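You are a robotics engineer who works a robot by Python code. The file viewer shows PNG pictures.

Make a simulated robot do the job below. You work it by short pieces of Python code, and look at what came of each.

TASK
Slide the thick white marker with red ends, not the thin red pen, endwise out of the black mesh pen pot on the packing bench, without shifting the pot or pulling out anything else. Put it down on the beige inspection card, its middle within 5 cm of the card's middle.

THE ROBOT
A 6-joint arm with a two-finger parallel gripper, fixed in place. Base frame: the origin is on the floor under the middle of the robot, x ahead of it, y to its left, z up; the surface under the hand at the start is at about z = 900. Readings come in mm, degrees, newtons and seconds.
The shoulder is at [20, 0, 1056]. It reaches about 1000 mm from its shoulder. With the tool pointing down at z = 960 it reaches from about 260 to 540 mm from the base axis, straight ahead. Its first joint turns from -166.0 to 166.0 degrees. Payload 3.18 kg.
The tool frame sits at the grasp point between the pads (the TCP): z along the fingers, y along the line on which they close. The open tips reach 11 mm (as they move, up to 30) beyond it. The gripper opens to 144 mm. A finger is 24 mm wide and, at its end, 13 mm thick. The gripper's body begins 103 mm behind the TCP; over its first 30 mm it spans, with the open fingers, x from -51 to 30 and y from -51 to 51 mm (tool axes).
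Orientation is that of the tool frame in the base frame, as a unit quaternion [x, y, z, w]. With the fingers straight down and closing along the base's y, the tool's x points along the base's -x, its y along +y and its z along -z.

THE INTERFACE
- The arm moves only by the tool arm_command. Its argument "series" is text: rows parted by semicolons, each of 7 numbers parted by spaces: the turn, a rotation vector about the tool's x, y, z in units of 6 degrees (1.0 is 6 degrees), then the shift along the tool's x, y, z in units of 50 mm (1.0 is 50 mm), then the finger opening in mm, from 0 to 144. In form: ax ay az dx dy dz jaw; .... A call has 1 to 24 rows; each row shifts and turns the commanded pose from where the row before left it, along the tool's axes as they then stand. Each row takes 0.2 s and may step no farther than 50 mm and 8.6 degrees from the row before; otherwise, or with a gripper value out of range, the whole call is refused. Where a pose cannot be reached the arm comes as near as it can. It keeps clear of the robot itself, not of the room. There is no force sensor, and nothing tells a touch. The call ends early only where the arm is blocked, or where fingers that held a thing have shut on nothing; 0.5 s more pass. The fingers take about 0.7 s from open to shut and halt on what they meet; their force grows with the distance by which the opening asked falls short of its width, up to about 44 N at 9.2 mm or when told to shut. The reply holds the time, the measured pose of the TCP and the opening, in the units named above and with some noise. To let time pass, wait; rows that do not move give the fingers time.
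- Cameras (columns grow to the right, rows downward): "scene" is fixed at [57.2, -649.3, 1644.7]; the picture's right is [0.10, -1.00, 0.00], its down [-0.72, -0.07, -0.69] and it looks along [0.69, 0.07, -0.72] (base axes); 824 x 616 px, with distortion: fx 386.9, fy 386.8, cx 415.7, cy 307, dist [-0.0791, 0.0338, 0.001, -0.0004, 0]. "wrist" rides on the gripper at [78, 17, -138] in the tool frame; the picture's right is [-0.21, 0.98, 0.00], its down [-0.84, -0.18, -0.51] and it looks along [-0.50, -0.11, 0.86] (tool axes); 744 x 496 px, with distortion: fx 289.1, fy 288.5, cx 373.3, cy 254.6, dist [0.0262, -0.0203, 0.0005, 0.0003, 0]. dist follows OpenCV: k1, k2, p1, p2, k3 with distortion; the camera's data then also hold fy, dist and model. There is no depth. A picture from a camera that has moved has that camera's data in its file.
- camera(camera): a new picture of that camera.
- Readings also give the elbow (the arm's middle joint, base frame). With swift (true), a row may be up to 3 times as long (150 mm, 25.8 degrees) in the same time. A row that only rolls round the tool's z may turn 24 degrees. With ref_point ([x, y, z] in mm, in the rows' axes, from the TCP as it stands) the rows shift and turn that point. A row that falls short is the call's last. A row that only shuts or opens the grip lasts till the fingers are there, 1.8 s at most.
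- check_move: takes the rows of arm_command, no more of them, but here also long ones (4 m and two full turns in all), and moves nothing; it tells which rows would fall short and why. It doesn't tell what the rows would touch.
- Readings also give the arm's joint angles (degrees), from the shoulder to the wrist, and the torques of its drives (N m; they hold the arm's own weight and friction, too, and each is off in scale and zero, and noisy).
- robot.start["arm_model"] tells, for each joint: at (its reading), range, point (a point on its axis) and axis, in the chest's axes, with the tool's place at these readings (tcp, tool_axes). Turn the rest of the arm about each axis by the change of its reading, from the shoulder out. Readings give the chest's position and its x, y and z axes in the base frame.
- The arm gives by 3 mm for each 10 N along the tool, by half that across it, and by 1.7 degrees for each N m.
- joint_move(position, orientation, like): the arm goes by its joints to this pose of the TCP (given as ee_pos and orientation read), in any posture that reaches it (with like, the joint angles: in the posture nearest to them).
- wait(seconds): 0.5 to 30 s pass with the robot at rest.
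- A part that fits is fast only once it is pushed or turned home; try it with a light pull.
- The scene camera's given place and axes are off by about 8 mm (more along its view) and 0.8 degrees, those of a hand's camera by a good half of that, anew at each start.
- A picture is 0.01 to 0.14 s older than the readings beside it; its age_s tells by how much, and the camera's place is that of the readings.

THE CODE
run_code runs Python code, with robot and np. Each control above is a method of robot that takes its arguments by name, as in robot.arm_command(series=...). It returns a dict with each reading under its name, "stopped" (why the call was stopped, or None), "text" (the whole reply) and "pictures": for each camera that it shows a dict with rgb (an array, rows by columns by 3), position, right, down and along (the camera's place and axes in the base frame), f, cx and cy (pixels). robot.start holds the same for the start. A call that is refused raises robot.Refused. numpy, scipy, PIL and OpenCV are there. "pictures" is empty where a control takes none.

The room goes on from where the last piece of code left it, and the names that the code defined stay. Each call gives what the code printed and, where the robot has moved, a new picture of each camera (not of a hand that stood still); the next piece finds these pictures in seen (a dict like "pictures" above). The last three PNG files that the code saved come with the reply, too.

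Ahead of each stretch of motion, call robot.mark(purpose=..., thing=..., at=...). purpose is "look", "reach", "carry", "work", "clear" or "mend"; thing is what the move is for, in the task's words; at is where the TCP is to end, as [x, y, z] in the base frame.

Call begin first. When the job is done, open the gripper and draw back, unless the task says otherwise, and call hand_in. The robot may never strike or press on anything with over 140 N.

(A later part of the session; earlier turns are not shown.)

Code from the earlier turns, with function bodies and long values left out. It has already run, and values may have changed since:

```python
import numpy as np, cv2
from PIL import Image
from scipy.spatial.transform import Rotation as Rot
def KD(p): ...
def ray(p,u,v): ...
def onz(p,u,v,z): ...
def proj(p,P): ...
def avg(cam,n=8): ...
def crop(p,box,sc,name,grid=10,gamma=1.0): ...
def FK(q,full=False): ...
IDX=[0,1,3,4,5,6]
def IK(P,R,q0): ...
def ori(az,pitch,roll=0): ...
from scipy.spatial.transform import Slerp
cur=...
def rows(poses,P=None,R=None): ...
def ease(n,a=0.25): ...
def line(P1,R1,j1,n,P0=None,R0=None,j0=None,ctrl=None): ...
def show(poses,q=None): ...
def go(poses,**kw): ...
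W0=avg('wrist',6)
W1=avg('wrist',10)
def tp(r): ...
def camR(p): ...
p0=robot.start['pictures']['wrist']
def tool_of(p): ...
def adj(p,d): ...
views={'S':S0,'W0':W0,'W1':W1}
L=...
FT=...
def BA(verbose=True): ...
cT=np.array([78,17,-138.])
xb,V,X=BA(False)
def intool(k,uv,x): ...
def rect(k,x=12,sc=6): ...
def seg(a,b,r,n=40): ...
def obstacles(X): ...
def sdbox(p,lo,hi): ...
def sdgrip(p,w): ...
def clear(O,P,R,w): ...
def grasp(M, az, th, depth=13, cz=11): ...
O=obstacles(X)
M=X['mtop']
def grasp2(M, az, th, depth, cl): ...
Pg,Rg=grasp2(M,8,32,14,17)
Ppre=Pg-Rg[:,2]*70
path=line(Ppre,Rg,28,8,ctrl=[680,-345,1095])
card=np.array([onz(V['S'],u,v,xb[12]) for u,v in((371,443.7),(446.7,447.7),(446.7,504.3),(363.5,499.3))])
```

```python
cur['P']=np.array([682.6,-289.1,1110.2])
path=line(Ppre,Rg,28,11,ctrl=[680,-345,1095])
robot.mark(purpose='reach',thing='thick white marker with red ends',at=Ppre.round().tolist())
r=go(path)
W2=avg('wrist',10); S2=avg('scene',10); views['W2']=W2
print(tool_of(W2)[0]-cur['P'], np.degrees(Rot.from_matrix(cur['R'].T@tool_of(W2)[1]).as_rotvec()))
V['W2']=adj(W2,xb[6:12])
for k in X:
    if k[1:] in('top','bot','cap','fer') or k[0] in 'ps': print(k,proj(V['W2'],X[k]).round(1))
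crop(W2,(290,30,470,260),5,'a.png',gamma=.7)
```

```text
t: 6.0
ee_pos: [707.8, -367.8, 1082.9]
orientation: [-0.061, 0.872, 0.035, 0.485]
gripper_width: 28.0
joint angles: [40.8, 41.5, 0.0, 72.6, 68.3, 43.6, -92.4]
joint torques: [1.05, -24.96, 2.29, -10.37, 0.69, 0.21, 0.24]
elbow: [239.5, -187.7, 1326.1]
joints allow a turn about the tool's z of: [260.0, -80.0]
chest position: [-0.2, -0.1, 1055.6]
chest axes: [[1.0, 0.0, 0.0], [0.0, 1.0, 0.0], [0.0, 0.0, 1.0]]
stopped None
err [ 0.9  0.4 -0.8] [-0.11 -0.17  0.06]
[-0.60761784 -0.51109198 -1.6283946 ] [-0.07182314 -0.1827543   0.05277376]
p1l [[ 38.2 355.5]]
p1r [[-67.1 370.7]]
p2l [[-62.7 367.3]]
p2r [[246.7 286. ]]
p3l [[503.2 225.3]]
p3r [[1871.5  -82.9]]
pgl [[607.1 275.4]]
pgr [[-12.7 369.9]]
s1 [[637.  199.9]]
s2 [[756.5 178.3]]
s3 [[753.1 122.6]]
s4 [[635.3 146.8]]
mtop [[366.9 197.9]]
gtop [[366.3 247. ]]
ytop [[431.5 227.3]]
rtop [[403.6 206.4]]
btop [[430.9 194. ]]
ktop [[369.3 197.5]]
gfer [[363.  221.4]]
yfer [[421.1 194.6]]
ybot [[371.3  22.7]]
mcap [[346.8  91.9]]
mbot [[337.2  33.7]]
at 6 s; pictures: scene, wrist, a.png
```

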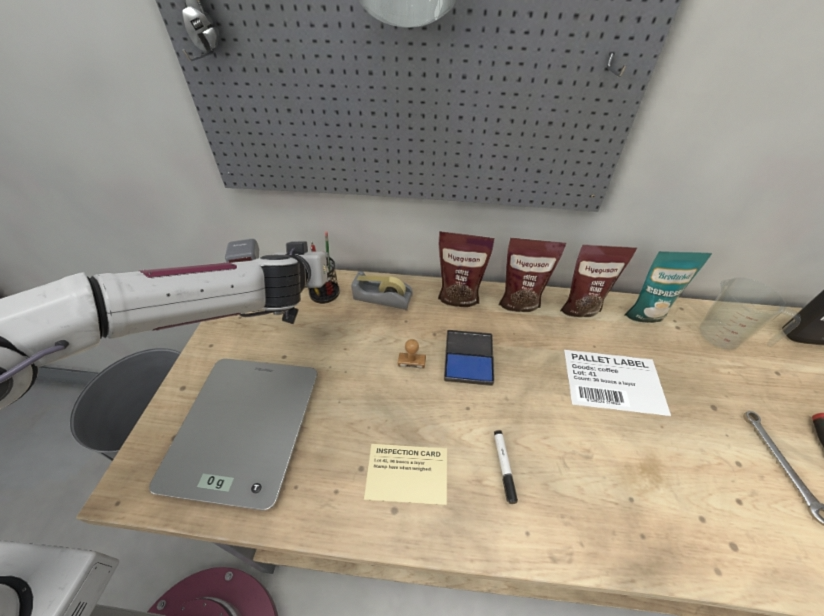

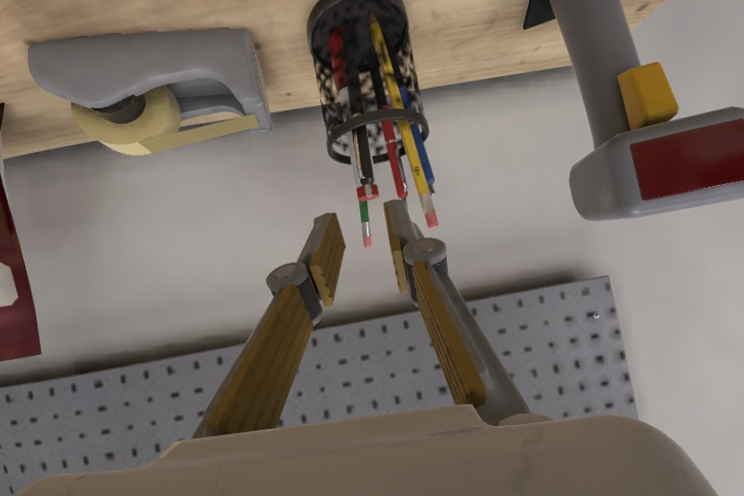

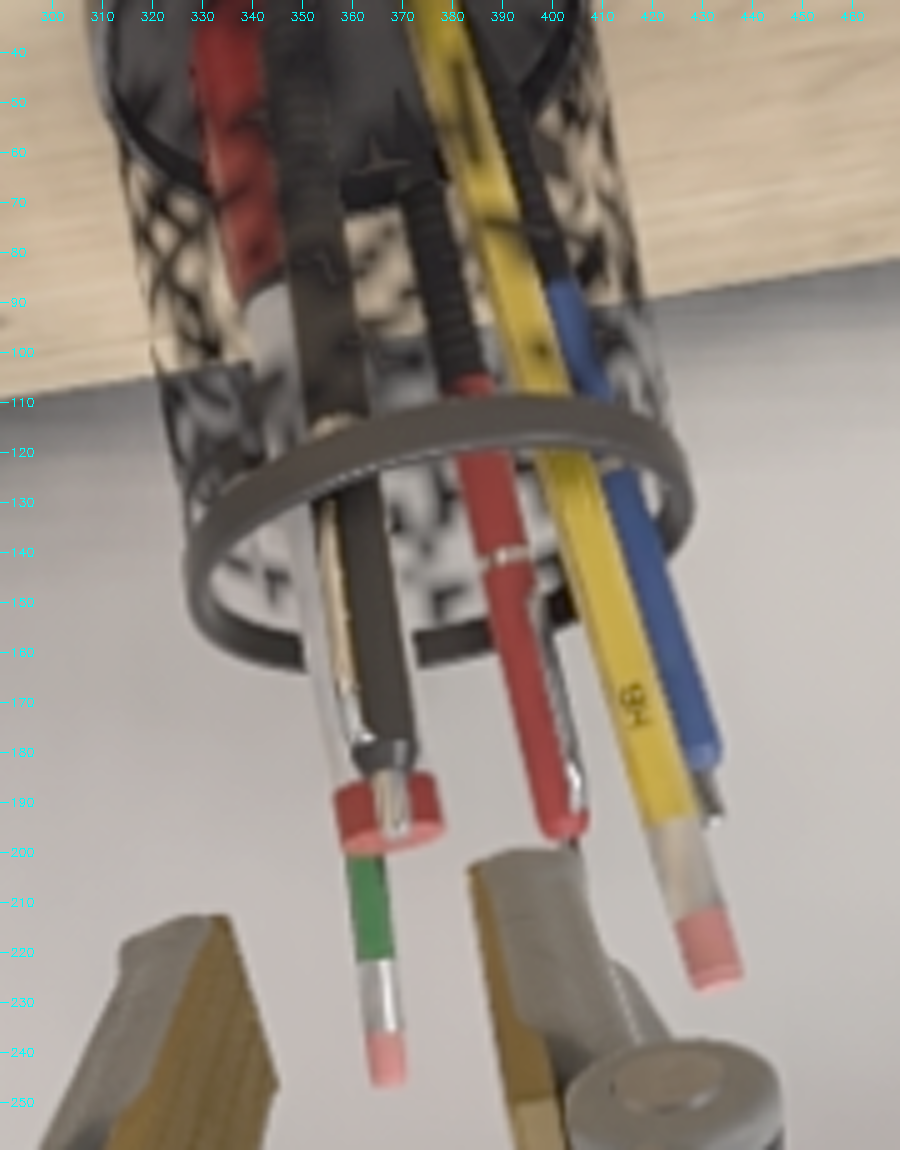

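```python
for k,uv in dict(mtop=(368.3,196.7),gtop=(367.4,246.2),ytop=(433.2,225.5),btop=(432.2,193.7),ktop=(368.7,195.8),gfer=(364.7,221.4),yfer=(423.8,194),pgl=(608.5,276.3),p1l=(40.5,354.5),s1=(642.5,201),s4=(629.5,144)).items():
    if k[0]!='s': L[k][1]['W2']=uv
FT+= [('W2',1,-1,28,(335.4,212.4),'W2'),('W2',-1,-1,28,(345.3,246.8),'W2'),('W2',1,1,28,(383,202.8),'W2')]
xb,V,X=BA()
O=obstacles(X); M=X['mtop']
P2,R2=tool_of(W2)
for k in ('mtop','ktop','ytop','yfer','gfer'): print(k,(R2.T@(X[k]-P2)).round(1))
print('diam',22.0/289*((M-V['W2']['position'])@V['W2']['along']))
for az in (6,7,8,9):
  for cl in (16,18):
    Pg,Rg=grasp2(M,az,32,14,cl); print(az,cl,Pg.round(1),clear(O,Pg,Rg,28),clear(O,Pg,Rg,15),(R2.T@(Pg-P2)).round(1))
```

```text
[  4.34   1.68  20.29  -0.19   0.36  -0.6    5.3    2.93  10.07   0.32   0.09   0.09 900.11  11.67   9.48  28.14]
[3.88 3.28 2.31 0.2  0.25 0.1  0.6  0.67 0.73 0.16 0.18 0.1  1.08 0.16 0.89 1.02]
[('pr', array([0.7, 0.3, 2. ])), ('pr', array([1.8, 1. , 2. ])), ('pr', array([ 0. ,  0.7, -1.5,  0. ])), ('ytopW1', array([-0. , -1.6])), ('ftW1W1', array([-0.2,  2. ])), ('ftSW1', array([-2.2,  0.3]))]
k1 [ 707.4 -571.1  900.1] [1.5 1.3 1.1]
k2 [ 673.8 -645.2  900.1] [1.6 1.5 1.1]
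k3 [ 605.5 -440.   900.1] [1.1 0.9 1.1]
lab [ 660.  -957.9  900.1] [2.4 2.5 1.1]
k4 [ 457.  -105.8  900.2] [0.7 0.6 1.1]
k5 [ 578.3 -114.3  900.1] [1.1 0.7 1.1]
k6 [ 567.4 -301.8  900.1] [1.  0.9 1.1]
p1l [ 798.8 -637.5 1114.3] [1.6 1.3 0.8]
p1r [ 787.1 -762.1 1114.2] [1.9 1.6 1.3]
p2l [ 793.6 -797.2 1114.5] [2.1 1.8 1.4]
p2r [ 790.9 -922.7 1114. ] [2.5 2.3 1.6]
p3l [ 788.5 -956.8 1114.3] [2.6 2.4 1.6]
p3r [  795.  -1082.7  1113.9] [3.  3.3 1.8]
pgl [ 875.9 -102.9 1150.6] [1.7 1.  0.9]
pgr [  873.1 -1000.7  1150.2] [3.1 2.9 2. ]
s1 [ 701.7 -223.8 1083.5] [1.9 0.4 1. ]
s2 [ 683.9 -177.5 1084.6] [3.4 1.2 1.8]
s3 [ 679.1 -178.9 1058.8] [3.1 1.1 2.4]
s4 [ 697.2 -223.2 1057.1] [1.9 0.4 1.4]
mtop [ 781.1 -356.5 1038.7] [1.2 0.5 0.8]
gtop [ 821.  -363.2 1074. ] [1.4 0.6 0.8]
ytop [ 747.1 -319.5 1073.5] [0.9 0.4 0.7]
rtop [ 816.4 -323.4 1044.4] [1.9 0.9 1.2]
btop [ 784.7 -305.5 1044.1] [1.1 0.5 0.7]
ktop [ 754.9 -357.3 1044.5] [1.1 0.5 0.7]
gfer [ 818.3 -361.7 1051.2] [1.4 0.6 0.8]
yfer [ 749.  -321.3 1050.9] [0.9 0.4 0.7]
ybot [ 765.6 -330.5  914.4] [1.8 1.  1.9]
mcap [ 786.7 -356.7  950.1] [1.8 1.  1.6]
mbot [ 784.2 -355.9  903.4] [1.9 1.1 1.9]
mtop [-3.1  1.5 87.3]
ktop [ 5.8  4.4 62.1]
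ytop [-17.5  43.   44.7]
yfer [ 0.8 41.  58. ]
gfer [-32.7  -8.8 111.3]
diam 17.215843049719176
6 16 [ 764.3 -358.3 1047.5] {'yel': 1.0, 'grn': 18.8, 'blk': 7.6, 'red': 20.0, 'blu': 16.9, 'rim': 23.2} {'yel': 6.9, 'grn': 18.2, 'blk': 2.1, 'red': 21.3, 'blu': 23.2, 'rim': 23.3} [-1.6  2.2 68.3]
6 18 [ 764.3 -358.3 1045.5] {'yel': 1.0, 'grn': 18.7, 'blk': 7.1, 'red': 19.3, 'blu': 16.7, 'rim': 21.2} {'yel': 6.8, 'grn': 18.1, 'blk': 1.1, 'red': 20.6, 'blu': 23.0, 'rim': 21.4} [ 0.1  2.2 69.3]
7 16 [ 764.3 -358.6 1047.5] {'yel': 1.9, 'grn': 18.5, 'blk': 7.2, 'red': 20.4, 'blu': 16.8, 'rim': 23.2} {'yel': 7.6, 'grn': 18.1, 'blk': 1.8, 'red': 21.5, 'blu': 23.2, 'rim': 23.3} [-1.6  1.9 68.3]
7 18 [ 764.3 -358.6 1045.5] {'yel': 1.9, 'grn': 18.4, 'blk': 6.6, 'red': 19.7, 'blu': 16.6, 'rim': 21.2} {'yel': 7.5, 'grn': 17.9, 'blk': 0.7, 'red': 20.9, 'blu': 23.0, 'rim': 21.3} [ 0.1  1.9 69.3]
8 16 [ 764.3 -358.9 1047.5] {'yel': 2.7, 'grn': 18.3, 'blk': 6.8, 'red': 20.9, 'blu': 16.8, 'rim': 23.2} {'yel': 8.3, 'grn': 17.9, 'blk': 1.5, 'red': 21.8, 'blu': 23.2, 'rim': 23.3} [-1.6  1.6 68.3]
8 18 [ 764.3 -358.9 1045.5] {'yel': 2.7, 'grn': 18.1, 'blk': 6.2, 'red': 20.2, 'blu': 16.6, 'rim': 21.2} {'yel': 8.3, 'grn': 17.7, 'blk': 0.3, 'red': 21.1, 'blu': 23.0, 'rim': 21.3} [ 0.1  1.6 69.3]
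9 16 [ 764.4 -359.2 1047.5] {'yel': 3.5, 'grn': 18.0, 'blk': 6.4, 'red': 21.3, 'blu': 16.7, 'rim': 23.2} {'yel': 9.1, 'grn': 17.7, 'blk': 1.2, 'red': 22.0, 'blu': 23.1, 'rim': 23.3} [-1.6  1.3 68.3]
9 18 [ 764.4 -359.2 1045.5] {'yel': 3.5, 'grn': 17.9, 'blk': 5.8, 'red': 20.6, 'blu': 16.5, 'rim': 21.2} {'yel': 9.0, 'grn': 17.6, 'blk': -0.0, 'red': 21.4, 'blu': 22.9, 'rim': 21.3} [ 0.1  1.3 69.3]
at 6 s; pictures: none, as the robot has not moved
```

```python
Rg=cur['R']; Pg=cur['P']+Rg@[-0.7,1.2,68.8]
path=line(Pg,Rg,28,7)
robot.mark(purpose='reach',thing='thick white marker with red ends',at=Pg.round().tolist())
r=go(path)
W3=avg('wrist',10); S3=avg('scene',6); views['W3']=W3; V['W3']=adj(W3,xb[6:12])
P3,R3=tool_of(W3); print(P3)
for k in ('mtop','ktop','ytop','yfer','gtop'): print(k,proj(V['W3'],X[k]).round(1),(R3.T@(X[k]-P3)).round(1))
crop(W3,(280,110,500,320),5,'a.png',gamma=.7)
```

```text
t: 7.8
ee_pos: [764.5, -357.8, 1047.5]
orientation: [-0.061, 0.872, 0.035, 0.484]
gripper_width: 28.0
joint angles: [36.8, 49.9, 0.0, 62.4, 66.5, 40.8, -87.8]
joint torques: [0.01, -27.28, 1.89, -10.75, 0.64, -0.04, 0.24]
elbow: [279.1, -197.6, 1279.9]
joints allow a turn about the tool's z of: [260.0, -80.0]
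chest position: [-0.2, -0.1, 1055.6]
chest axes: [[1.0, 0.0, 0.0], [0.0, 1.0, 0.0], [0.0, 0.0, 1.0]]
stopped None
err [-0.4  1.  -0.4] [-0.12 -0.07  0.06]
[ 764.59188429 -358.48672388 1048.16530365]
mtop [[362.5 233.3]] [-0.8 -0.4 19.1]
ktop [[362.5 238.7]] [ 8.1  2.5 -6. ]
ytop [[455.4 284.5]] [-15.1  41.1 -23.4]
yfer [[441.  237.3]] [  3.2  39.  -10.1]
gtop [[362.6 290.4]] [-51.1 -12.5  33.2]
at 8 s; pictures: scene, wrist, a.png
```

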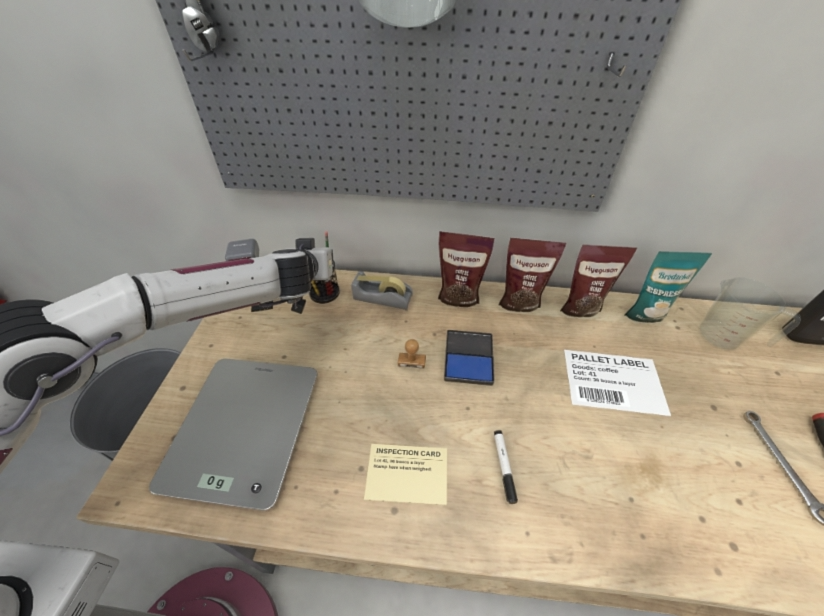

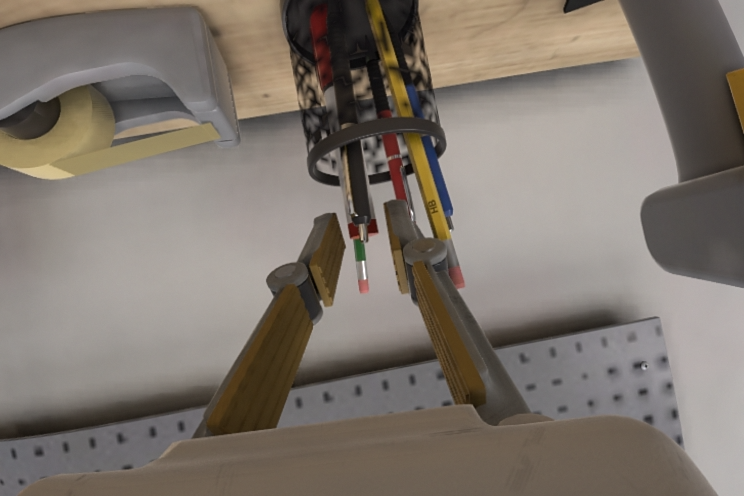

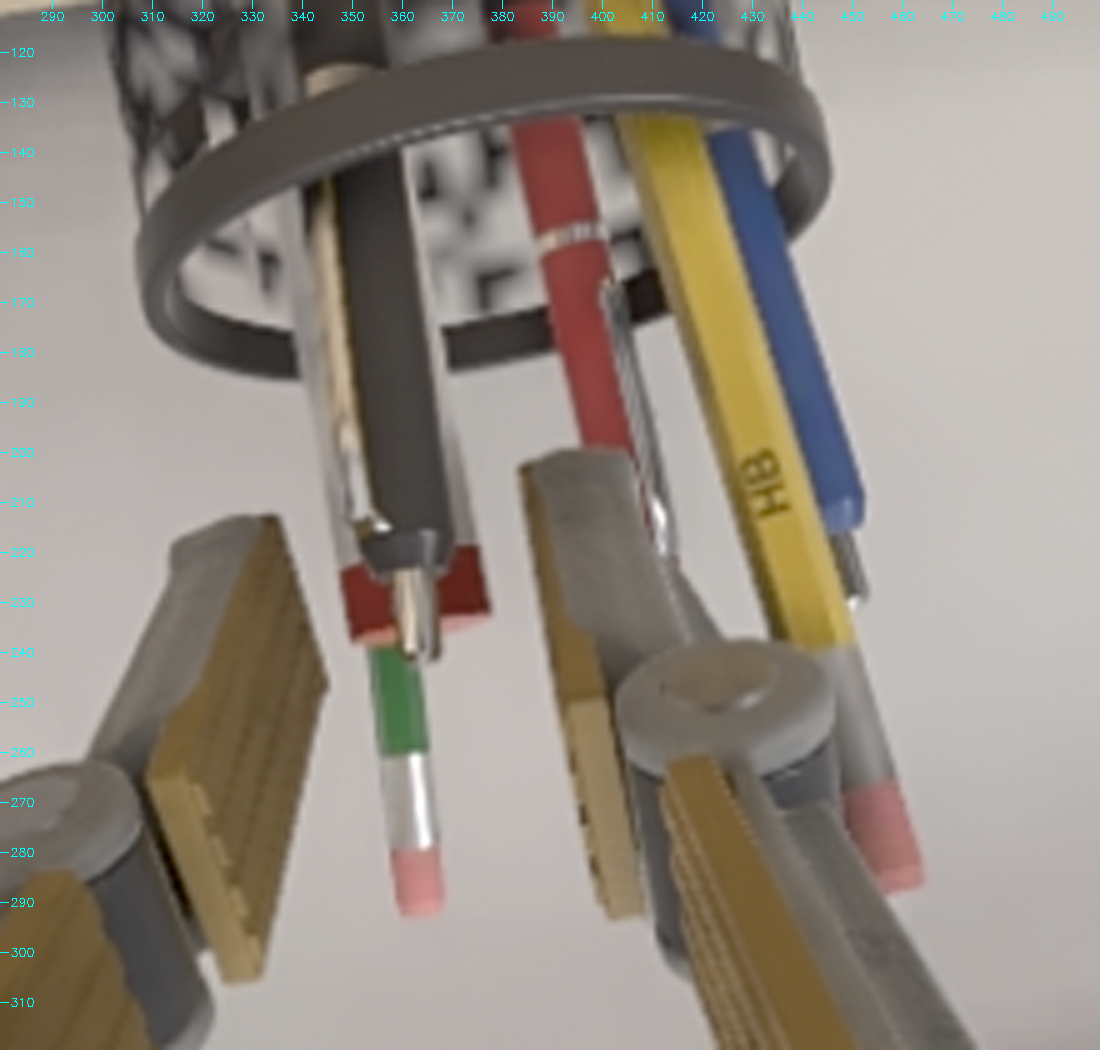

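```python
r=go([(cur['P'],cur['R'],12)])
W4=avg('wrist',8)
crop(W4,(280,110,500,320),5,'a.png',gamma=.7)
```

```text
t: 8.6
ee_pos: [764.7, -357.8, 1047.6]
orientation: [-0.06, 0.872, 0.034, 0.484]
gripper_width: 16.8
joint angles: [36.8, 49.9, 0.0, 62.4, 66.5, 40.8, -87.8]
joint torques: [0.38, -27.52, 2.16, -10.18, 0.58, 0.02, 0.24]
elbow: [279.1, -197.6, 1279.9]
joints allow a turn about the tool's z of: [260.0, -80.0]
chest position: [-0.2, -0.1, 1055.6]
chest axes: [[1.0, 0.0, 0.0], [0.0, 1.0, 0.0], [0.0, 0.0, 1.0]]
stopped None
err [-0.2  1.  -0.3] [ 0.04 -0.07  0.11]
at 9 s; pictures: scene, wrist, a.png
```

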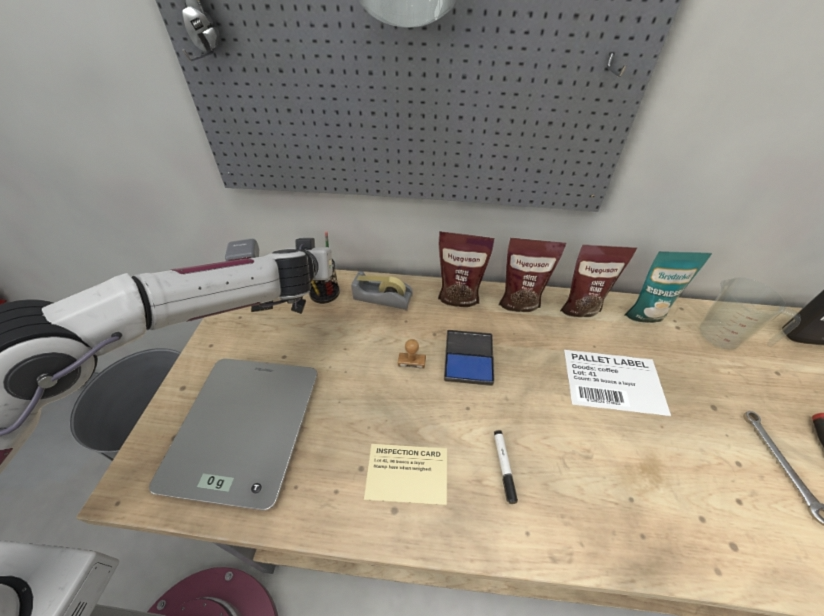

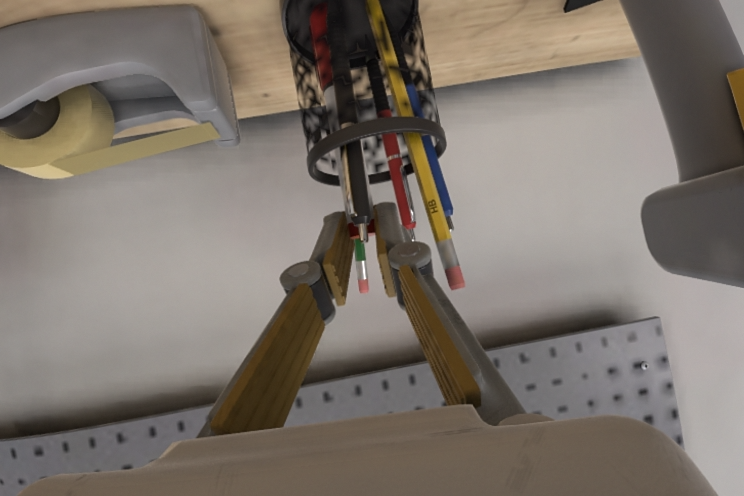

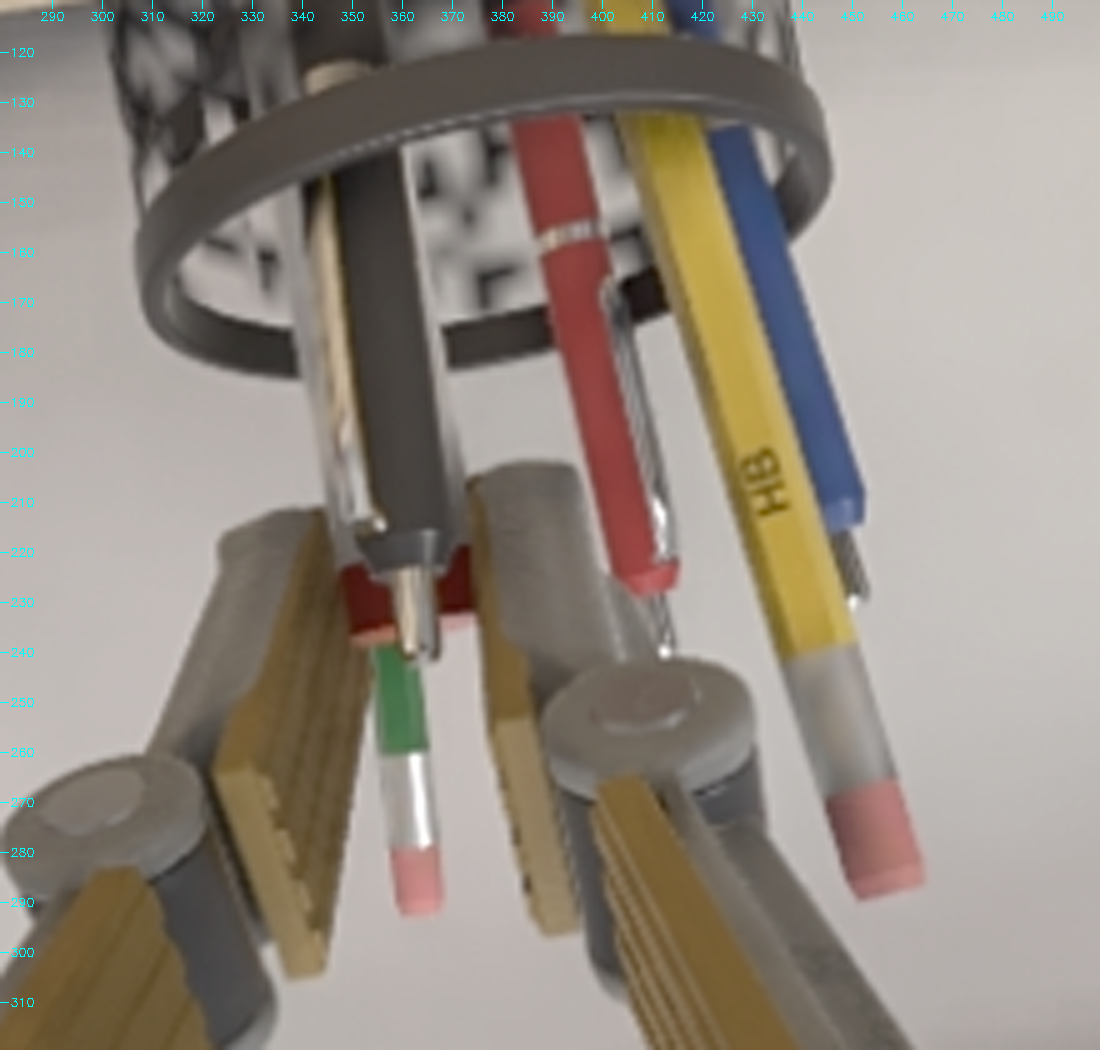

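```python
Pl=cur['P']+np.array([-0.015,-0.003,1])*135
path=line(Pl,cur['R'],12,13)
show(path); t=robot.check_move(series=rows(path))['text']; print(t)
if 'every row' in t:
    robot.mark(purpose='work',thing='thick white marker with red ends',at=Pl.round().tolist())
    r=go(path)
    W5=avg('wrist',8); S5=avg('scene',8)
    crop(W5,(260,0,500,300),4,'a.png',gamma=.7)
    crop(S5,(260,170,380,320),7,'b.png',gamma=.7)
```

```text
[ 765. -359. 1050.] [ 37.  50.   0.  62.  66.  41. -87.] err 0.0 step 2.1 0.0 12
[ 765. -359. 1056.] [ 37.  49.   0.  62.  65.  41. -86.] err 0.0 step 6.4 0.0 12
[ 765. -359. 1067.] [ 37.  49.   0.  61.  64.  42. -84.] err 0.0 step 10.6 0.0 12
[ 764. -359. 1081.] [ 37.  48.   0.  60.  62.  43. -82.] err 0.0 step 13.8 0.0 12
[ 764. -359. 1095.] [ 37.  48.   0.  58.  60.  44. -80.] err 0.0 step 13.8 0.0 12
[ 764. -359. 1108.] [ 37.  47.   0.  57.  59.  45. -77.] err 0.0 step 13.8 0.0 12
[ 764. -359. 1122.] [ 37.  47.   0.  55.  57.  46. -75.] err 0.0 step 13.8 0.0 12
[ 764. -359. 1136.] [ 37.  47.   0.  53.  55.  47. -72.] err 0.0 step 13.8 0.0 12
[ 763. -359. 1150.] [ 37.  46.   0.  51.  54.  48. -70.] err 0.0 step 13.8 0.0 12
[ 763. -359. 1164.] [ 37.  46.   0.  49.  52.  50. -68.] err 0.0 step 13.8 0.0 12
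[ 763. -359. 1174.] [ 37.  46.   0.  47.  51.  51. -66.] err 0.0 step 10.6 0.0 12
[ 763. -359. 1181.] [ 37.  47.   0.  46.  50.  51. -65.] err 0.0 step 6.4 0.0 12
[ 763. -359. 1183.] [ 37.  47.   0.  46.  50.  52. -64.] err 0.0 step 2.1 0.0 12
every row is in reach
t: 11.7
ee_pos: [762.9, -359.7, 1183.2]
orientation: [-0.06, 0.872, 0.034, 0.484]
gripper_width: 16.8
joint angles: [37.0, 46.8, 0.0, 45.3, 49.9, 51.8, -64.1]
joint torques: [0.41, -26.98, 2.09, -10.82, 0.61, -0.49, 0.33]
elbow: [269.1, -186.5, 1298.7]
joints allow a turn about the tool's z of: [230.0, -100.0]
chest position: [-0.2, -0.1, 1055.6]
chest axes: [[1.0, 0.0, 0.0], [0.0, 1.0, 0.0], [0.0, 0.0, 1.0]]
stopped None
err [ 0.  -0.5  0.3] [ 0.04 -0.07  0.11]
at 12 s; pictures: scene, wrist, a.png, b.png
```

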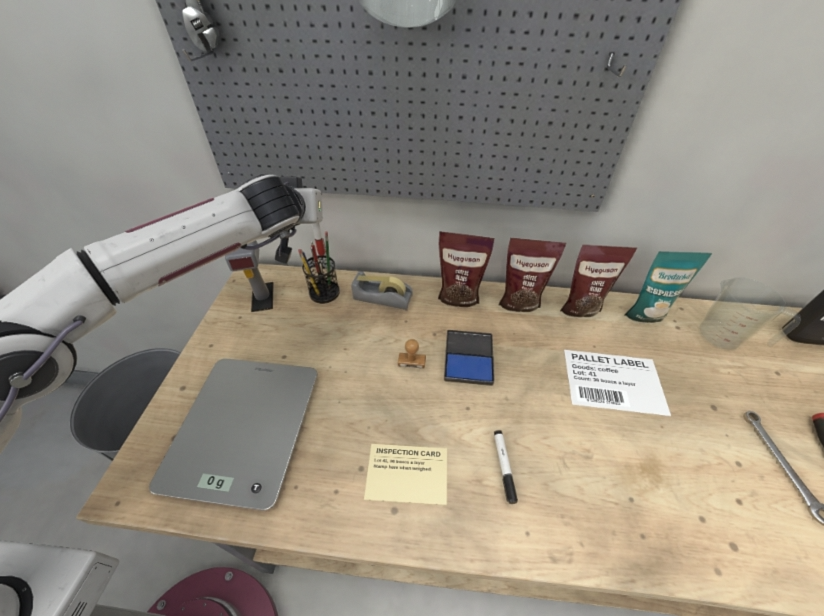

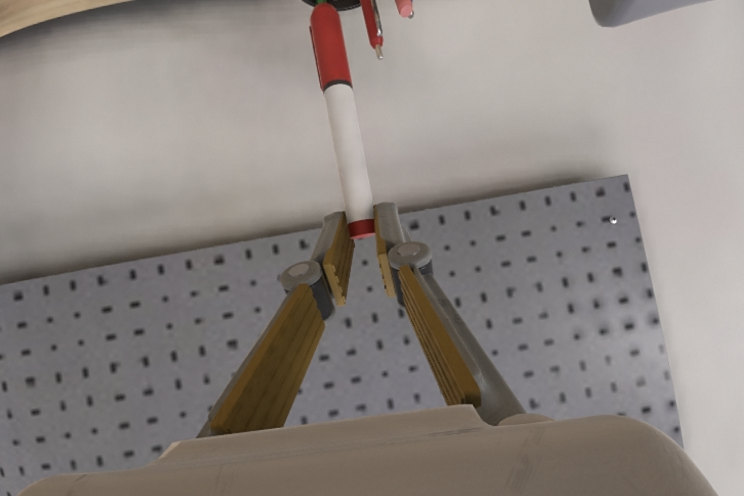

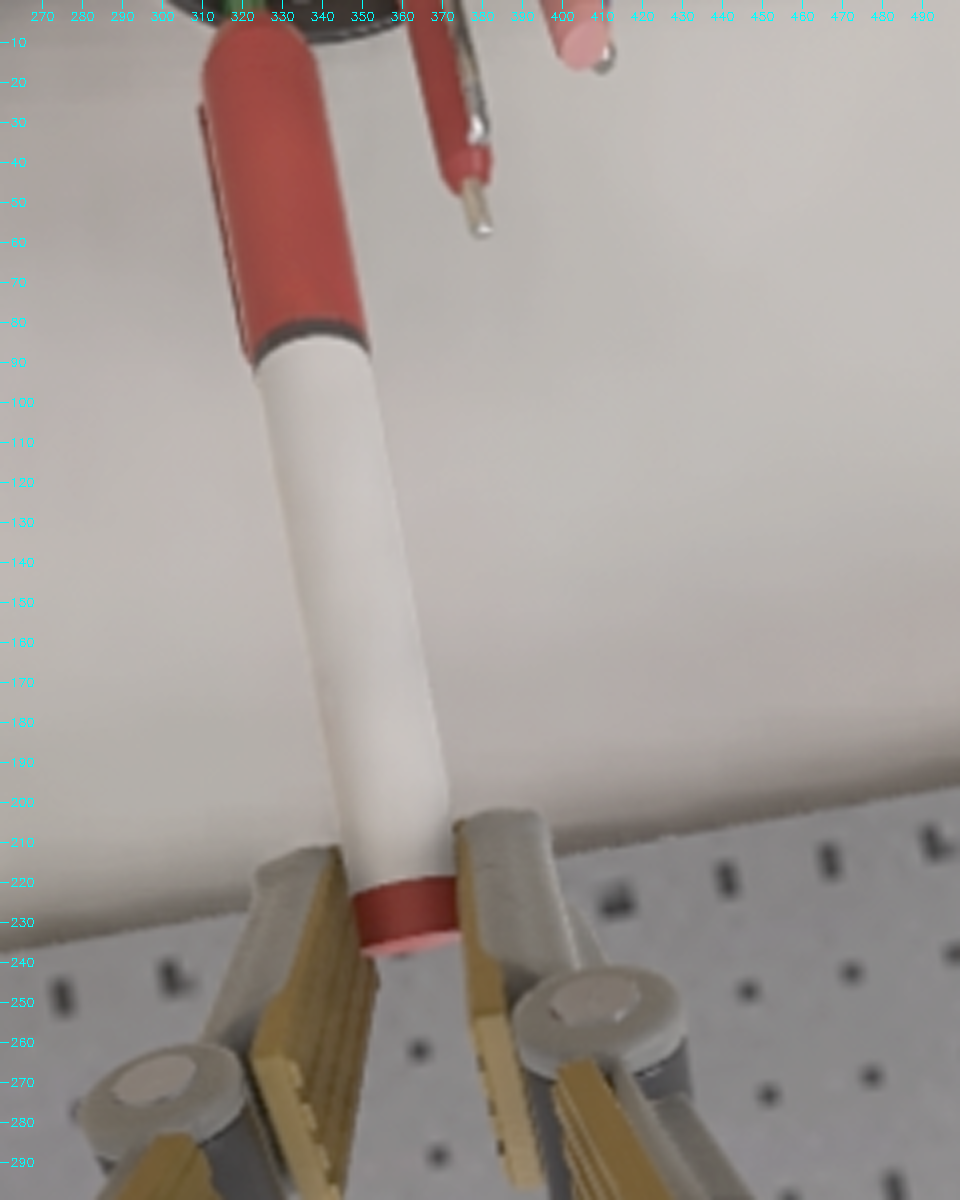

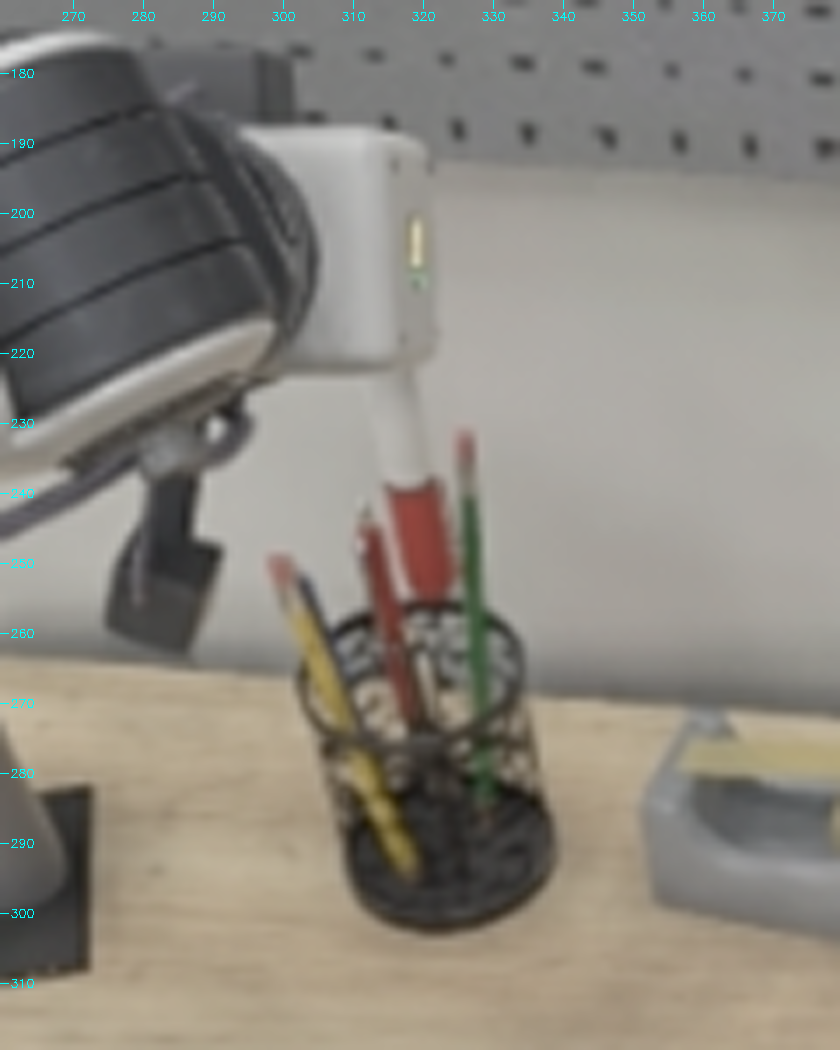

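```python
def tri(*obs):
    A=np.zeros((3,3));b=np.zeros(3)
    for p,uv in obs:
        o,d=ray(p,*uv); Mx=np.eye(3)-np.outer(d,d); A+=Mx;b+=Mx@o
    x=np.linalg.solve(A,b); return x,[(proj(p,x)[0]-uv).round(1) for p,uv in obs]
V5=adj(W5,xb[6:12]); P5,R5=tool_of(W5)
for w,s_ in (((337.3,89.3),(318.6,238.7)),((323.6,11),(321.3,253.3))):
    x,e=tri((V5,w),(V['S'],s_)); print(x.round(1),e,(R5.T@(x-P5)).round(1))
views['W5']=W5;V['W5']=V5
print(intool('W5',(363.5,235),-0.8))
for az in (-90,-80,-75,-70,-65):
    R=ori(az,59,180); h=np.array([np.cos(np.radians(az)),np.sin(np.radians(az)),0])
    P=np.array([333,-619,914])-h*68-R@[-.8,0,19.3]
    for dz in (0,60,120):
        q,e=IK(P+[0,0,dz],R,[55,30,0,90,-20,30,-150]); print(az,dz,P.round(),q.round(),round(e,1),np.degrees(Rot.from_matrix(R@cur['R'].T).magnitude()).round())
card=np.array([onz(V['S'],u,v,xb[12]) for u,v in((371,443.7),(446.7,447.7),(446.7,504.3),(363.5,499.3))]); print(card.round(1),card.mean(0))
```

```text
[ 780.3 -358.1 1084.6] [array([-0.9, -2.2]), array([-0.1, -0.5])] [73.2 -0.3 66. ]
[ 779.5 -357.6 1039.3] [array([0.1, 1.4]), array([-0.1,  0.2])] [111.9   0.2  89.4]
[-0.8  0.3 16.7]
-90 0 [ 333. -542.  931.] [  52.   33.    0.  102.  -44.   27. -106.] 0.0 115.0
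-90 60 [ 333. -542.  931.] [  52.   28.    0.   98.  -35.   33. -116.] 0.0 115.0
-90 120 [ 333. -542.  931.] [  52.   24.    0.   93.  -29.   41. -124.] 0.0 115.0
-80 0 [ 320. -543.  931.] [  56.   30.    0.  106.  -40.   19. -121.] 0.0 121.0
-80 60 [ 320. -543.  931.] [  56.   25.    0.  102.  -28.   26. -133.] 0.0 121.0
-80 120 [ 320. -543.  931.] [  56.   21.    0.   97.  -22.   34. -141.] 0.0 121.0
-75 0 [ 313. -544.  931.] [  58.   30.    0.  107.  -34.   16. -133.] 0.0 124.0
-75 60 [ 313. -544.  931.] [  58.   25.    0.  104.  -22.   23. -145.] 0.0 124.0
-75 120 [ 313. -544.  931.] [  58.   21.    0.   99.  -17.   32. -151.] 0.0 124.0
-70 0 [ 307. -546.  931.] [  60.   29.    0.  108.  -23.   13. -149.] 0.0 127.0
-70 60 [ 307. -546.  931.] [  60.   24.    0.  105.  -14.   21. -158.] 0.0 127.0
-70 120 [ 307. -546.  931.] [  60.   20.    0.  100.  -10.   30. -163.] 0.0 127.0
-65 0 [ 300. -549.  931.] [  62.   29.    0.  109.   -7.   12. -171.] 0.0 130.0
-65 60 [ 300. -549.  931.] [  62.   24.    0.  105.   -6.   20. -172.] 1.7 130.0
-65 120 [ 300. -549.  931.] [  62.   20.    0.  100.   -6.   29. -172.] 3.8 130.0
[[ 382.5 -541.5  900.1]
 [ 390.1 -689.3  900.1]
 [ 285.3 -694.5  900.1]
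 [ 278.2 -546.4  900.1]] [ 334.02368416 -617.94320427  900.10568931]
at 12 s; pictures: none, as the robot has not moved
```

```python
mT=np.array([-.8,0,18.5]); mB=np.array([113.5,0,90.5])
CC=card.mean(0)
Rp=ori(-89,61,180)
mid=Rp@((mT+mB)/2); low=min((Rp@[-12,0,29.5])[2],(Rp@[12,0,29.5])[2])
Pp=np.array([CC[0]-mid[0],CC[1]-mid[1],900.1+2-low]); print(Pp,Pp+Rp@mT,Pp+Rp@mB)
Ph=Pp+[0,0,25]
B=[cur['P'],np.array([715,-470,1200]),np.array([Ph[0]+20,Ph[1],1150]),Ph]
tt=np.linspace(0,1,400)[:,None]; C=(1-tt)**3*B[0]+3*tt*(1-tt)**2*B[1]+3*tt**2*(1-tt)*B[2]+tt**3*B[3]
al=np.r_[0,np.cumsum(np.linalg.norm(np.diff(C,axis=0),axis=1))]; al/=al[-1]
sl=Slerp([0,1],Rot.from_matrix([cur['R'],Rp]))
path=[(np.array([np.interp(s,al,C[:,i]) for i in range(3)]),sl(min(1,s)).as_matrix(),12) for s in ease(24,0.22)]
show(path)
for p,r_,j in path:
    m=np.linspace(p+r_@mT,p+r_@mB,30)
    print((p+r_@mB).round(),(p+r_@cT).round(),{n:round(float((np.linalg.norm(m[:,None]-o[None,:,:3],axis=2)-o[None,:,3]-9.5).min())) for n,o in O.items() if n in('blk','grn','yel')})
print(robot.check_move(series=rows(path))['text'])
```

```text
[ 332.70241579 -542.24779001  933.7189968 ] [ 332.84673467 -550.51581276  917.15068453] [ 335.20063366 -685.37059578  909.59180521]
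[ 762. -362. 1183.] [ 37.  47.   0.  44.  49.  53. -64.] err 0.0 step 2.9 0.6 12
[ 758. -369. 1184.] [ 38.  48.   0.  41.  47.  55. -63.] err 0.5 step 8.7 1.7 12
[ 749. -381. 1185.] [ 39.  47.   0.  42.  47.  55. -66.] err 7.0 step 14.4 2.9 12
[ 735. -396. 1186.] [ 40.  46.   0.  44.  45.  55. -69.] err 14.9 step 20.2 4.0 12
[ 715. -412. 1185.] [ 41.  44.   0.  47.  43.  55. -74.] err 23.5 step 26.0 5.2 12
[ 689. -428. 1183.] [ 43.  42.   0.  51.  41.  55. -79.] err 31.8 step 30.5 6.1 12
[ 663. -443. 1180.] [ 44.  40.   0.  54.  38.  55. -84.] err 38.5 step 30.5 6.1 12
[ 635. -456. 1175.] [ 46.  38.   0.  57.  35.  55. -89.] err 43.6 step 30.5 6.1 12
[ 608. -467. 1169.] [ 47.  36.   0.  60.  31.  55. -94.] err 47.1 step 30.5 6.1 12
[ 580. -478. 1162.] [ 48.  34.   0.  63.  27.  55. -98.] err 48.9 step 30.5 6.1 12
[ 552. -487. 1154.] [  49.   33.    0.   65.   24.   55. -103.] err 49.0 step 30.5 6.1 12
[ 525. -496. 1144.] [  50.   31.    0.   68.   20.   55. -107.] err 47.2 step 30.5 6.1 12
[ 497. -505. 1133.] [  51.   30.    0.   70.   15.   55. -112.] err 43.7 step 30.5 6.1 12
[ 470. -512. 1121.] [  52.   30.    0.   72.   11.   55. -116.] err 38.2 step 30.5 6.1 12
[ 444. -519. 1107.] [  53.   29.    0.   73.    7.   55. -120.] err 30.9 step 30.5 6.1 12
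[ 419. -525. 1090.] [  54.   29.    0.   75.    3.   55. -123.] err 21.7 step 30.5 6.1 12
[ 396. -531. 1072.] [  54.   30.    0.   76.   -1.   55. -126.] err 10.6 step 30.5 6.1 12
[ 374. -535. 1050.] [  54.   30.    0.   79.   -6.   54. -128.] err 0.0 step 30.5 6.1 12
[ 356. -539. 1026.] [  55.   29.    0.   85.  -11.   47. -129.] err 0.0 step 30.5 6.1 12
[ 344. -541. 1003.] [  54.   29.    0.   91.  -17.   41. -128.] err 0.0 step 26.0 5.2 12
[ 338. -542.  984.] [  54.   29.    0.   95.  -23.   36. -125.] err 0.0 step 20.2 4.0 12
[ 334. -542.  970.] [  54.   30.    0.   97.  -29.   33. -121.] err 0.0 step 14.4 2.9 12
[ 333. -542.  962.] [  53.   30.    0.   98.  -32.   31. -119.] err 0.0 step 8.7 1.7 12
[ 333. -542.  959.] [  53.   31.    0.   99.  -34.   31. -118.] err 0.0 step 2.9 0.6 12
[ 777. -360. 1039.] [ 603. -368. 1191.] {'yel': 33, 'grn': 27, 'blk': 8}
[ 771. -370. 1040.] [ 599. -378. 1195.] {'yel': 39, 'grn': 35, 'blk': 7}
[ 759. -386. 1041.] [ 591. -394. 1201.] {'yel': 51, 'grn': 51, 'blk': 14}
[ 740. -407. 1041.] [ 578. -414. 1208.] {'yel': 70, 'grn': 75, 'blk': 37}
[ 713. -431. 1042.] [ 560. -437. 1216.] {'yel': 95, 'grn': 106, 'blk': 70}
[ 681. -458. 1041.] [ 539. -460. 1224.] {'yel': 124, 'grn': 141, 'blk': 108}
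[ 648. -482. 1041.] [ 517. -481. 1232.] {'yel': 151, 'grn': 173, 'blk': 141}
[ 616. -505. 1040.] [ 495. -498. 1238.] {'yel': 175, 'grn': 201, 'blk': 170}
[ 584. -527. 1039.] [ 474. -514. 1242.] {'yel': 197, 'grn': 227, 'blk': 195}
[ 553. -547. 1037.] [ 454. -527. 1246.] {'yel': 220, 'grn': 254, 'blk': 217}
[ 523. -567. 1036.] [ 434. -538. 1248.] {'yel': 245, 'grn': 281, 'blk': 240}
[ 494. -585. 1034.] [ 415. -548. 1248.] {'yel': 270, 'grn': 309, 'blk': 264}
[ 466. -602. 1031.] [ 397. -555. 1247.] {'yel': 295, 'grn': 336, 'blk': 289}
[ 440. -618. 1027.] [ 380. -561. 1243.] {'yel': 321, 'grn': 364, 'blk': 314}
[ 416. -633. 1021.] [ 364. -564. 1237.] {'yel': 347, 'grn': 391, 'blk': 338}
[ 393. -646. 1014.] [ 349. -566. 1228.] {'yel': 372, 'grn': 417, 'blk': 362}
[ 373. -658. 1005.] [ 336. -566. 1215.] {'yel': 396, 'grn': 440, 'blk': 385}
[ 356. -667.  994.] [ 325. -564. 1199.] {'yel': 419, 'grn': 462, 'blk': 407}
[ 343. -675.  979.] [ 317. -561. 1179.] {'yel': 440, 'grn': 480, 'blk': 426}
[ 336. -681.  965.] [ 313. -556. 1159.] {'yel': 453, 'grn': 492, 'blk': 441}
[ 334. -683.  952.] [ 313. -551. 1141.] {'yel': 462, 'grn': 500, 'blk': 450}
[ 334. -685.  942.] [ 314. -547. 1128.] {'yel': 466, 'grn': 505, 'blk': 455}
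[ 335. -685.  937.] [ 315. -545. 1120.] {'yel': 469, 'grn': 507, 'blk': 457}
[ 335. -685.  935.] [ 316. -544. 1117.] {'yel': 469, 'grn': 508, 'blk': 458}
would fall short: row 3, 4, 5, 6, 7, 8, 10 (row 3: joint 5 at its end (1 is at the shoulder); short by 12.0 mm and 3.0 degrees; another posture of the arm reaches the last pose)
at 12 s; pictures: scene, wrist
```

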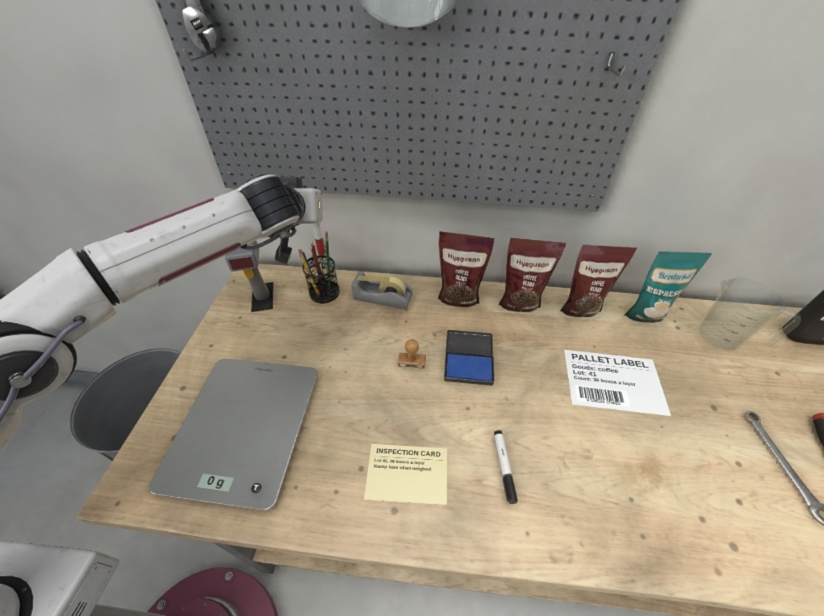

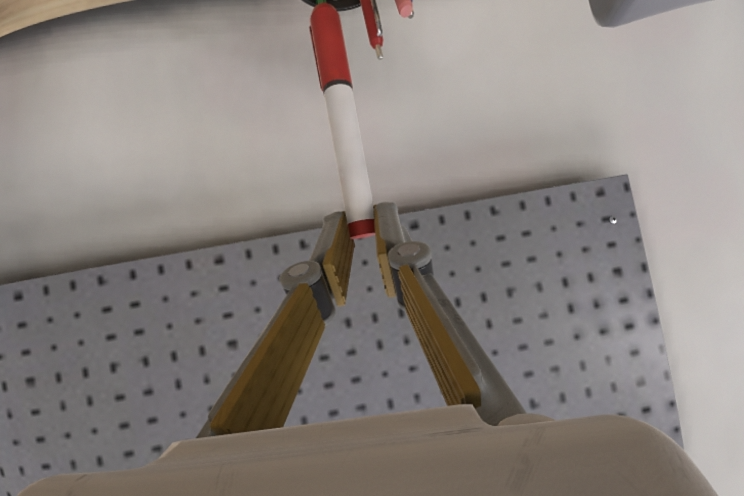

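```python
qa,_=IK(cur['P'],cur['R'],cur['q']); qb,_=IK(Ph,Rp,[53,31,0,99,-34,31,-118])
qa1,e=IK(cur['P']+[-6,-12,2],ori(6,31.5),qa); qb1,_=IK(Ph+[2,0,10],Rp,qb)
Q=[qa,qa+(qa1-qa)*9,qb+(qb1-qb)*11,qb]; print(np.round(Q))
tt=np.linspace(0,1,300)[:,None]; CQ=(1-tt)**3*Q[0]+3*tt*(1-tt)**2*Q[1]+3*tt**2*(1-tt)*Q[2]+tt**3*Q[3]
C=np.array([FK(q)[0] for q in CQ]); al=np.r_[0,np.cumsum(np.linalg.norm(np.diff(C,axis=0),axis=1))]; print(al[-1],np.linalg.norm(Ph-cur['P'])); al/=al[-1]
path=[]
for s in ease(24,0.22):
    p,r_=FK([np.interp(s,al,CQ[:,i]) for i in range(7)]); path.append((p,Rot.from_matrix(r_).as_matrix(),12))
path[-1]=(Ph,Rp,12)
show(path)
for p,r_,j in path:
    m=np.linspace(p+r_@mT,p+r_@mB,30)
    print((p+r_@mB).round(),(p+r_@cT).round(),{n:round(float((np.linalg.norm(m[:,None]-o[None,:,:3],axis=2)-o[None,:,3]-9.5).min())) for n,o in O.items() if n in('blk','grn','yel')})
print(robot.check_move(series=rows(path))['text'])
```

```text
[[  37.   47.    0.   46.   50.   52.  -64.]
 [  44.   38.    0.   63.   55.   36.  -66.]
 [  51.   24.    0.   89.  -20.   45. -133.]
 [  53.   31.    0.   99.  -34.   31. -118.]]
541.2130051658751 518.4396739327533
[ 762. -362. 1183.] [ 37.  46.   0.  46.  50.  51. -64.] err 0.0 step 2.7 0.4 12
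[ 758. -369. 1184.] [ 38.  46.   0.  47.  50.  50. -64.] err 0.0 step 8.2 1.1 12
[ 750. -380. 1183.] [ 38.  45.   0.  49.  50.  49. -65.] err 0.0 step 13.7 1.6 12
[ 738. -394. 1179.] [ 39.  44.   0.  51.  49.  47. -67.] err 0.0 step 19.1 2.5 12
[ 721. -410. 1172.] [ 40.  42.   0.  54.  47.  46. -69.] err 0.0 step 24.6 4.0 12
[ 699. -426. 1161.] [ 41.  40.   0.  58.  43.  44. -73.] err 0.0 step 28.9 5.6 12
[ 677. -440. 1148.] [ 42.  39.   0.  61.  40.  44. -77.] err 0.0 step 28.9 6.3 12
[ 654. -452. 1136.] [ 43.  38.   0.  64.  36.  43. -80.] err 0.0 step 28.9 6.7 12
[ 630. -462. 1123.] [ 44.  36.   0.  66.  31.  42. -84.] err 0.0 step 28.9 7.0 12
[ 606. -472. 1110.] [ 45.  35.   0.  69.  27.  42. -88.] err 0.0 step 28.9 7.2 12
[ 582. -480. 1097.] [ 46.  34.   0.  71.  22.  41. -92.] err 0.0 step 28.9 7.4 12
[ 557. -488. 1085.] [ 46.  33.   0.  74.  17.  41. -95.] err 0.0 step 28.9 7.5 12
[ 531. -496. 1074.] [ 47.  32.   0.  76.  13.  41. -99.] err 0.0 step 28.9 7.6 12
[ 505. -503. 1063.] [  48.   31.    0.   79.    8.   40. -103.] err 0.0 step 28.9 7.7 12
[ 479. -510. 1052.] [  49.   31.    0.   81.    2.   40. -106.] err 0.0 step 28.9 7.8 12
[ 453. -516. 1042.] [  49.   30.    0.   84.   -3.   39. -110.] err 0.0 step 28.9 7.9 12
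[ 427. -522. 1031.] [  50.   29.    0.   86.   -8.   39. -113.] err 0.0 step 28.9 8.0 12
[ 401. -528. 1021.] [  51.   29.    0.   89.  -14.   38. -116.] err 0.0 step 28.9 8.1 12
[ 376. -534. 1008.] [  51.   29.    0.   92.  -20.   37. -118.] err 0.0 step 28.9 8.0 12
[ 355. -539.  995.] [  52.   29.    0.   94.  -26.   35. -120.] err 0.0 step 24.6 6.4 12
[ 342. -541.  981.] [  53.   29.    0.   97.  -30.   34. -120.] err 0.0 step 19.1 4.0 12
[ 336. -542.  969.] [  53.   30.    0.   98.  -32.   32. -119.] err 0.0 step 13.6 1.7 12
[ 333. -542.  961.] [  53.   30.    0.   99.  -33.   31. -118.] err 0.0 step 8.2 0.4 12
[ 333. -542.  959.] [  53.   31.    0.   99.  -34.   31. -118.] err 0.0 step 2.7 0.0 12
[ 778. -359. 1039.] [ 602. -366. 1190.] {'yel': 33, 'grn': 26, 'blk': 9}
[ 775. -367. 1040.] [ 598. -370. 1190.] {'yel': 38, 'grn': 30, 'blk': 8}
[ 767. -381. 1039.] [ 591. -377. 1190.] {'yel': 48, 'grn': 42, 'blk': 12}
[ 753. -401. 1035.] [ 579. -388. 1188.] {'yel': 66, 'grn': 63, 'blk': 28}
[ 731. -427. 1028.] [ 562. -402. 1185.] {'yel': 88, 'grn': 91, 'blk': 56}
[ 703. -455. 1018.] [ 541. -418. 1181.] {'yel': 113, 'grn': 123, 'blk': 90}
[ 673. -481. 1009.] [ 520. -432. 1177.] {'yel': 134, 'grn': 149, 'blk': 118}
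[ 642. -505. 1001.] [ 499. -446. 1174.] {'yel': 150, 'grn': 171, 'blk': 140}
[ 611. -528.  995.] [ 479. -459. 1172.] {'yel': 169, 'grn': 194, 'blk': 157}
[ 581. -549.  990.] [ 459. -471. 1171.] {'yel': 190, 'grn': 219, 'blk': 177}
[ 551. -569.  986.] [ 440. -482. 1171.] {'yel': 212, 'grn': 245, 'blk': 198}
[ 523. -587.  984.] [ 422. -493. 1171.] {'yel': 237, 'grn': 271, 'blk': 221}
[ 495. -603.  983.] [ 405. -502. 1172.] {'yel': 262, 'grn': 298, 'blk': 246}
[ 469. -619.  983.] [ 390. -511. 1172.] {'yel': 288, 'grn': 325, 'blk': 272}
[ 445. -633.  983.] [ 376. -518. 1173.] {'yel': 314, 'grn': 352, 'blk': 298}
[ 422. -645.  984.] [ 363. -525. 1173.] {'yel': 341, 'grn': 379, 'blk': 326}
[ 401. -657.  983.] [ 352. -531. 1172.] {'yel': 368, 'grn': 406, 'blk': 353}
[ 381. -667.  981.] [ 341. -536. 1168.] {'yel': 396, 'grn': 434, 'blk': 381}
[ 363. -675.  976.] [ 333. -540. 1162.] {'yel': 422, 'grn': 460, 'blk': 409}
[ 350. -681.  967.] [ 326. -542. 1151.] {'yel': 444, 'grn': 482, 'blk': 431}
[ 342. -684.  956.] [ 321. -543. 1139.] {'yel': 458, 'grn': 496, 'blk': 446}
[ 338. -685.  945.] [ 318. -544. 1128.] {'yel': 465, 'grn': 504, 'blk': 454}
[ 336. -685.  937.] [ 316. -544. 1120.] {'yel': 468, 'grn': 507, 'blk': 457}
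[ 335. -685.  935.] [ 316. -544. 1117.] {'yel': 469, 'grn': 508, 'blk': 458}
every row is in reach
at 12 s; pictures: scene, wrist
```

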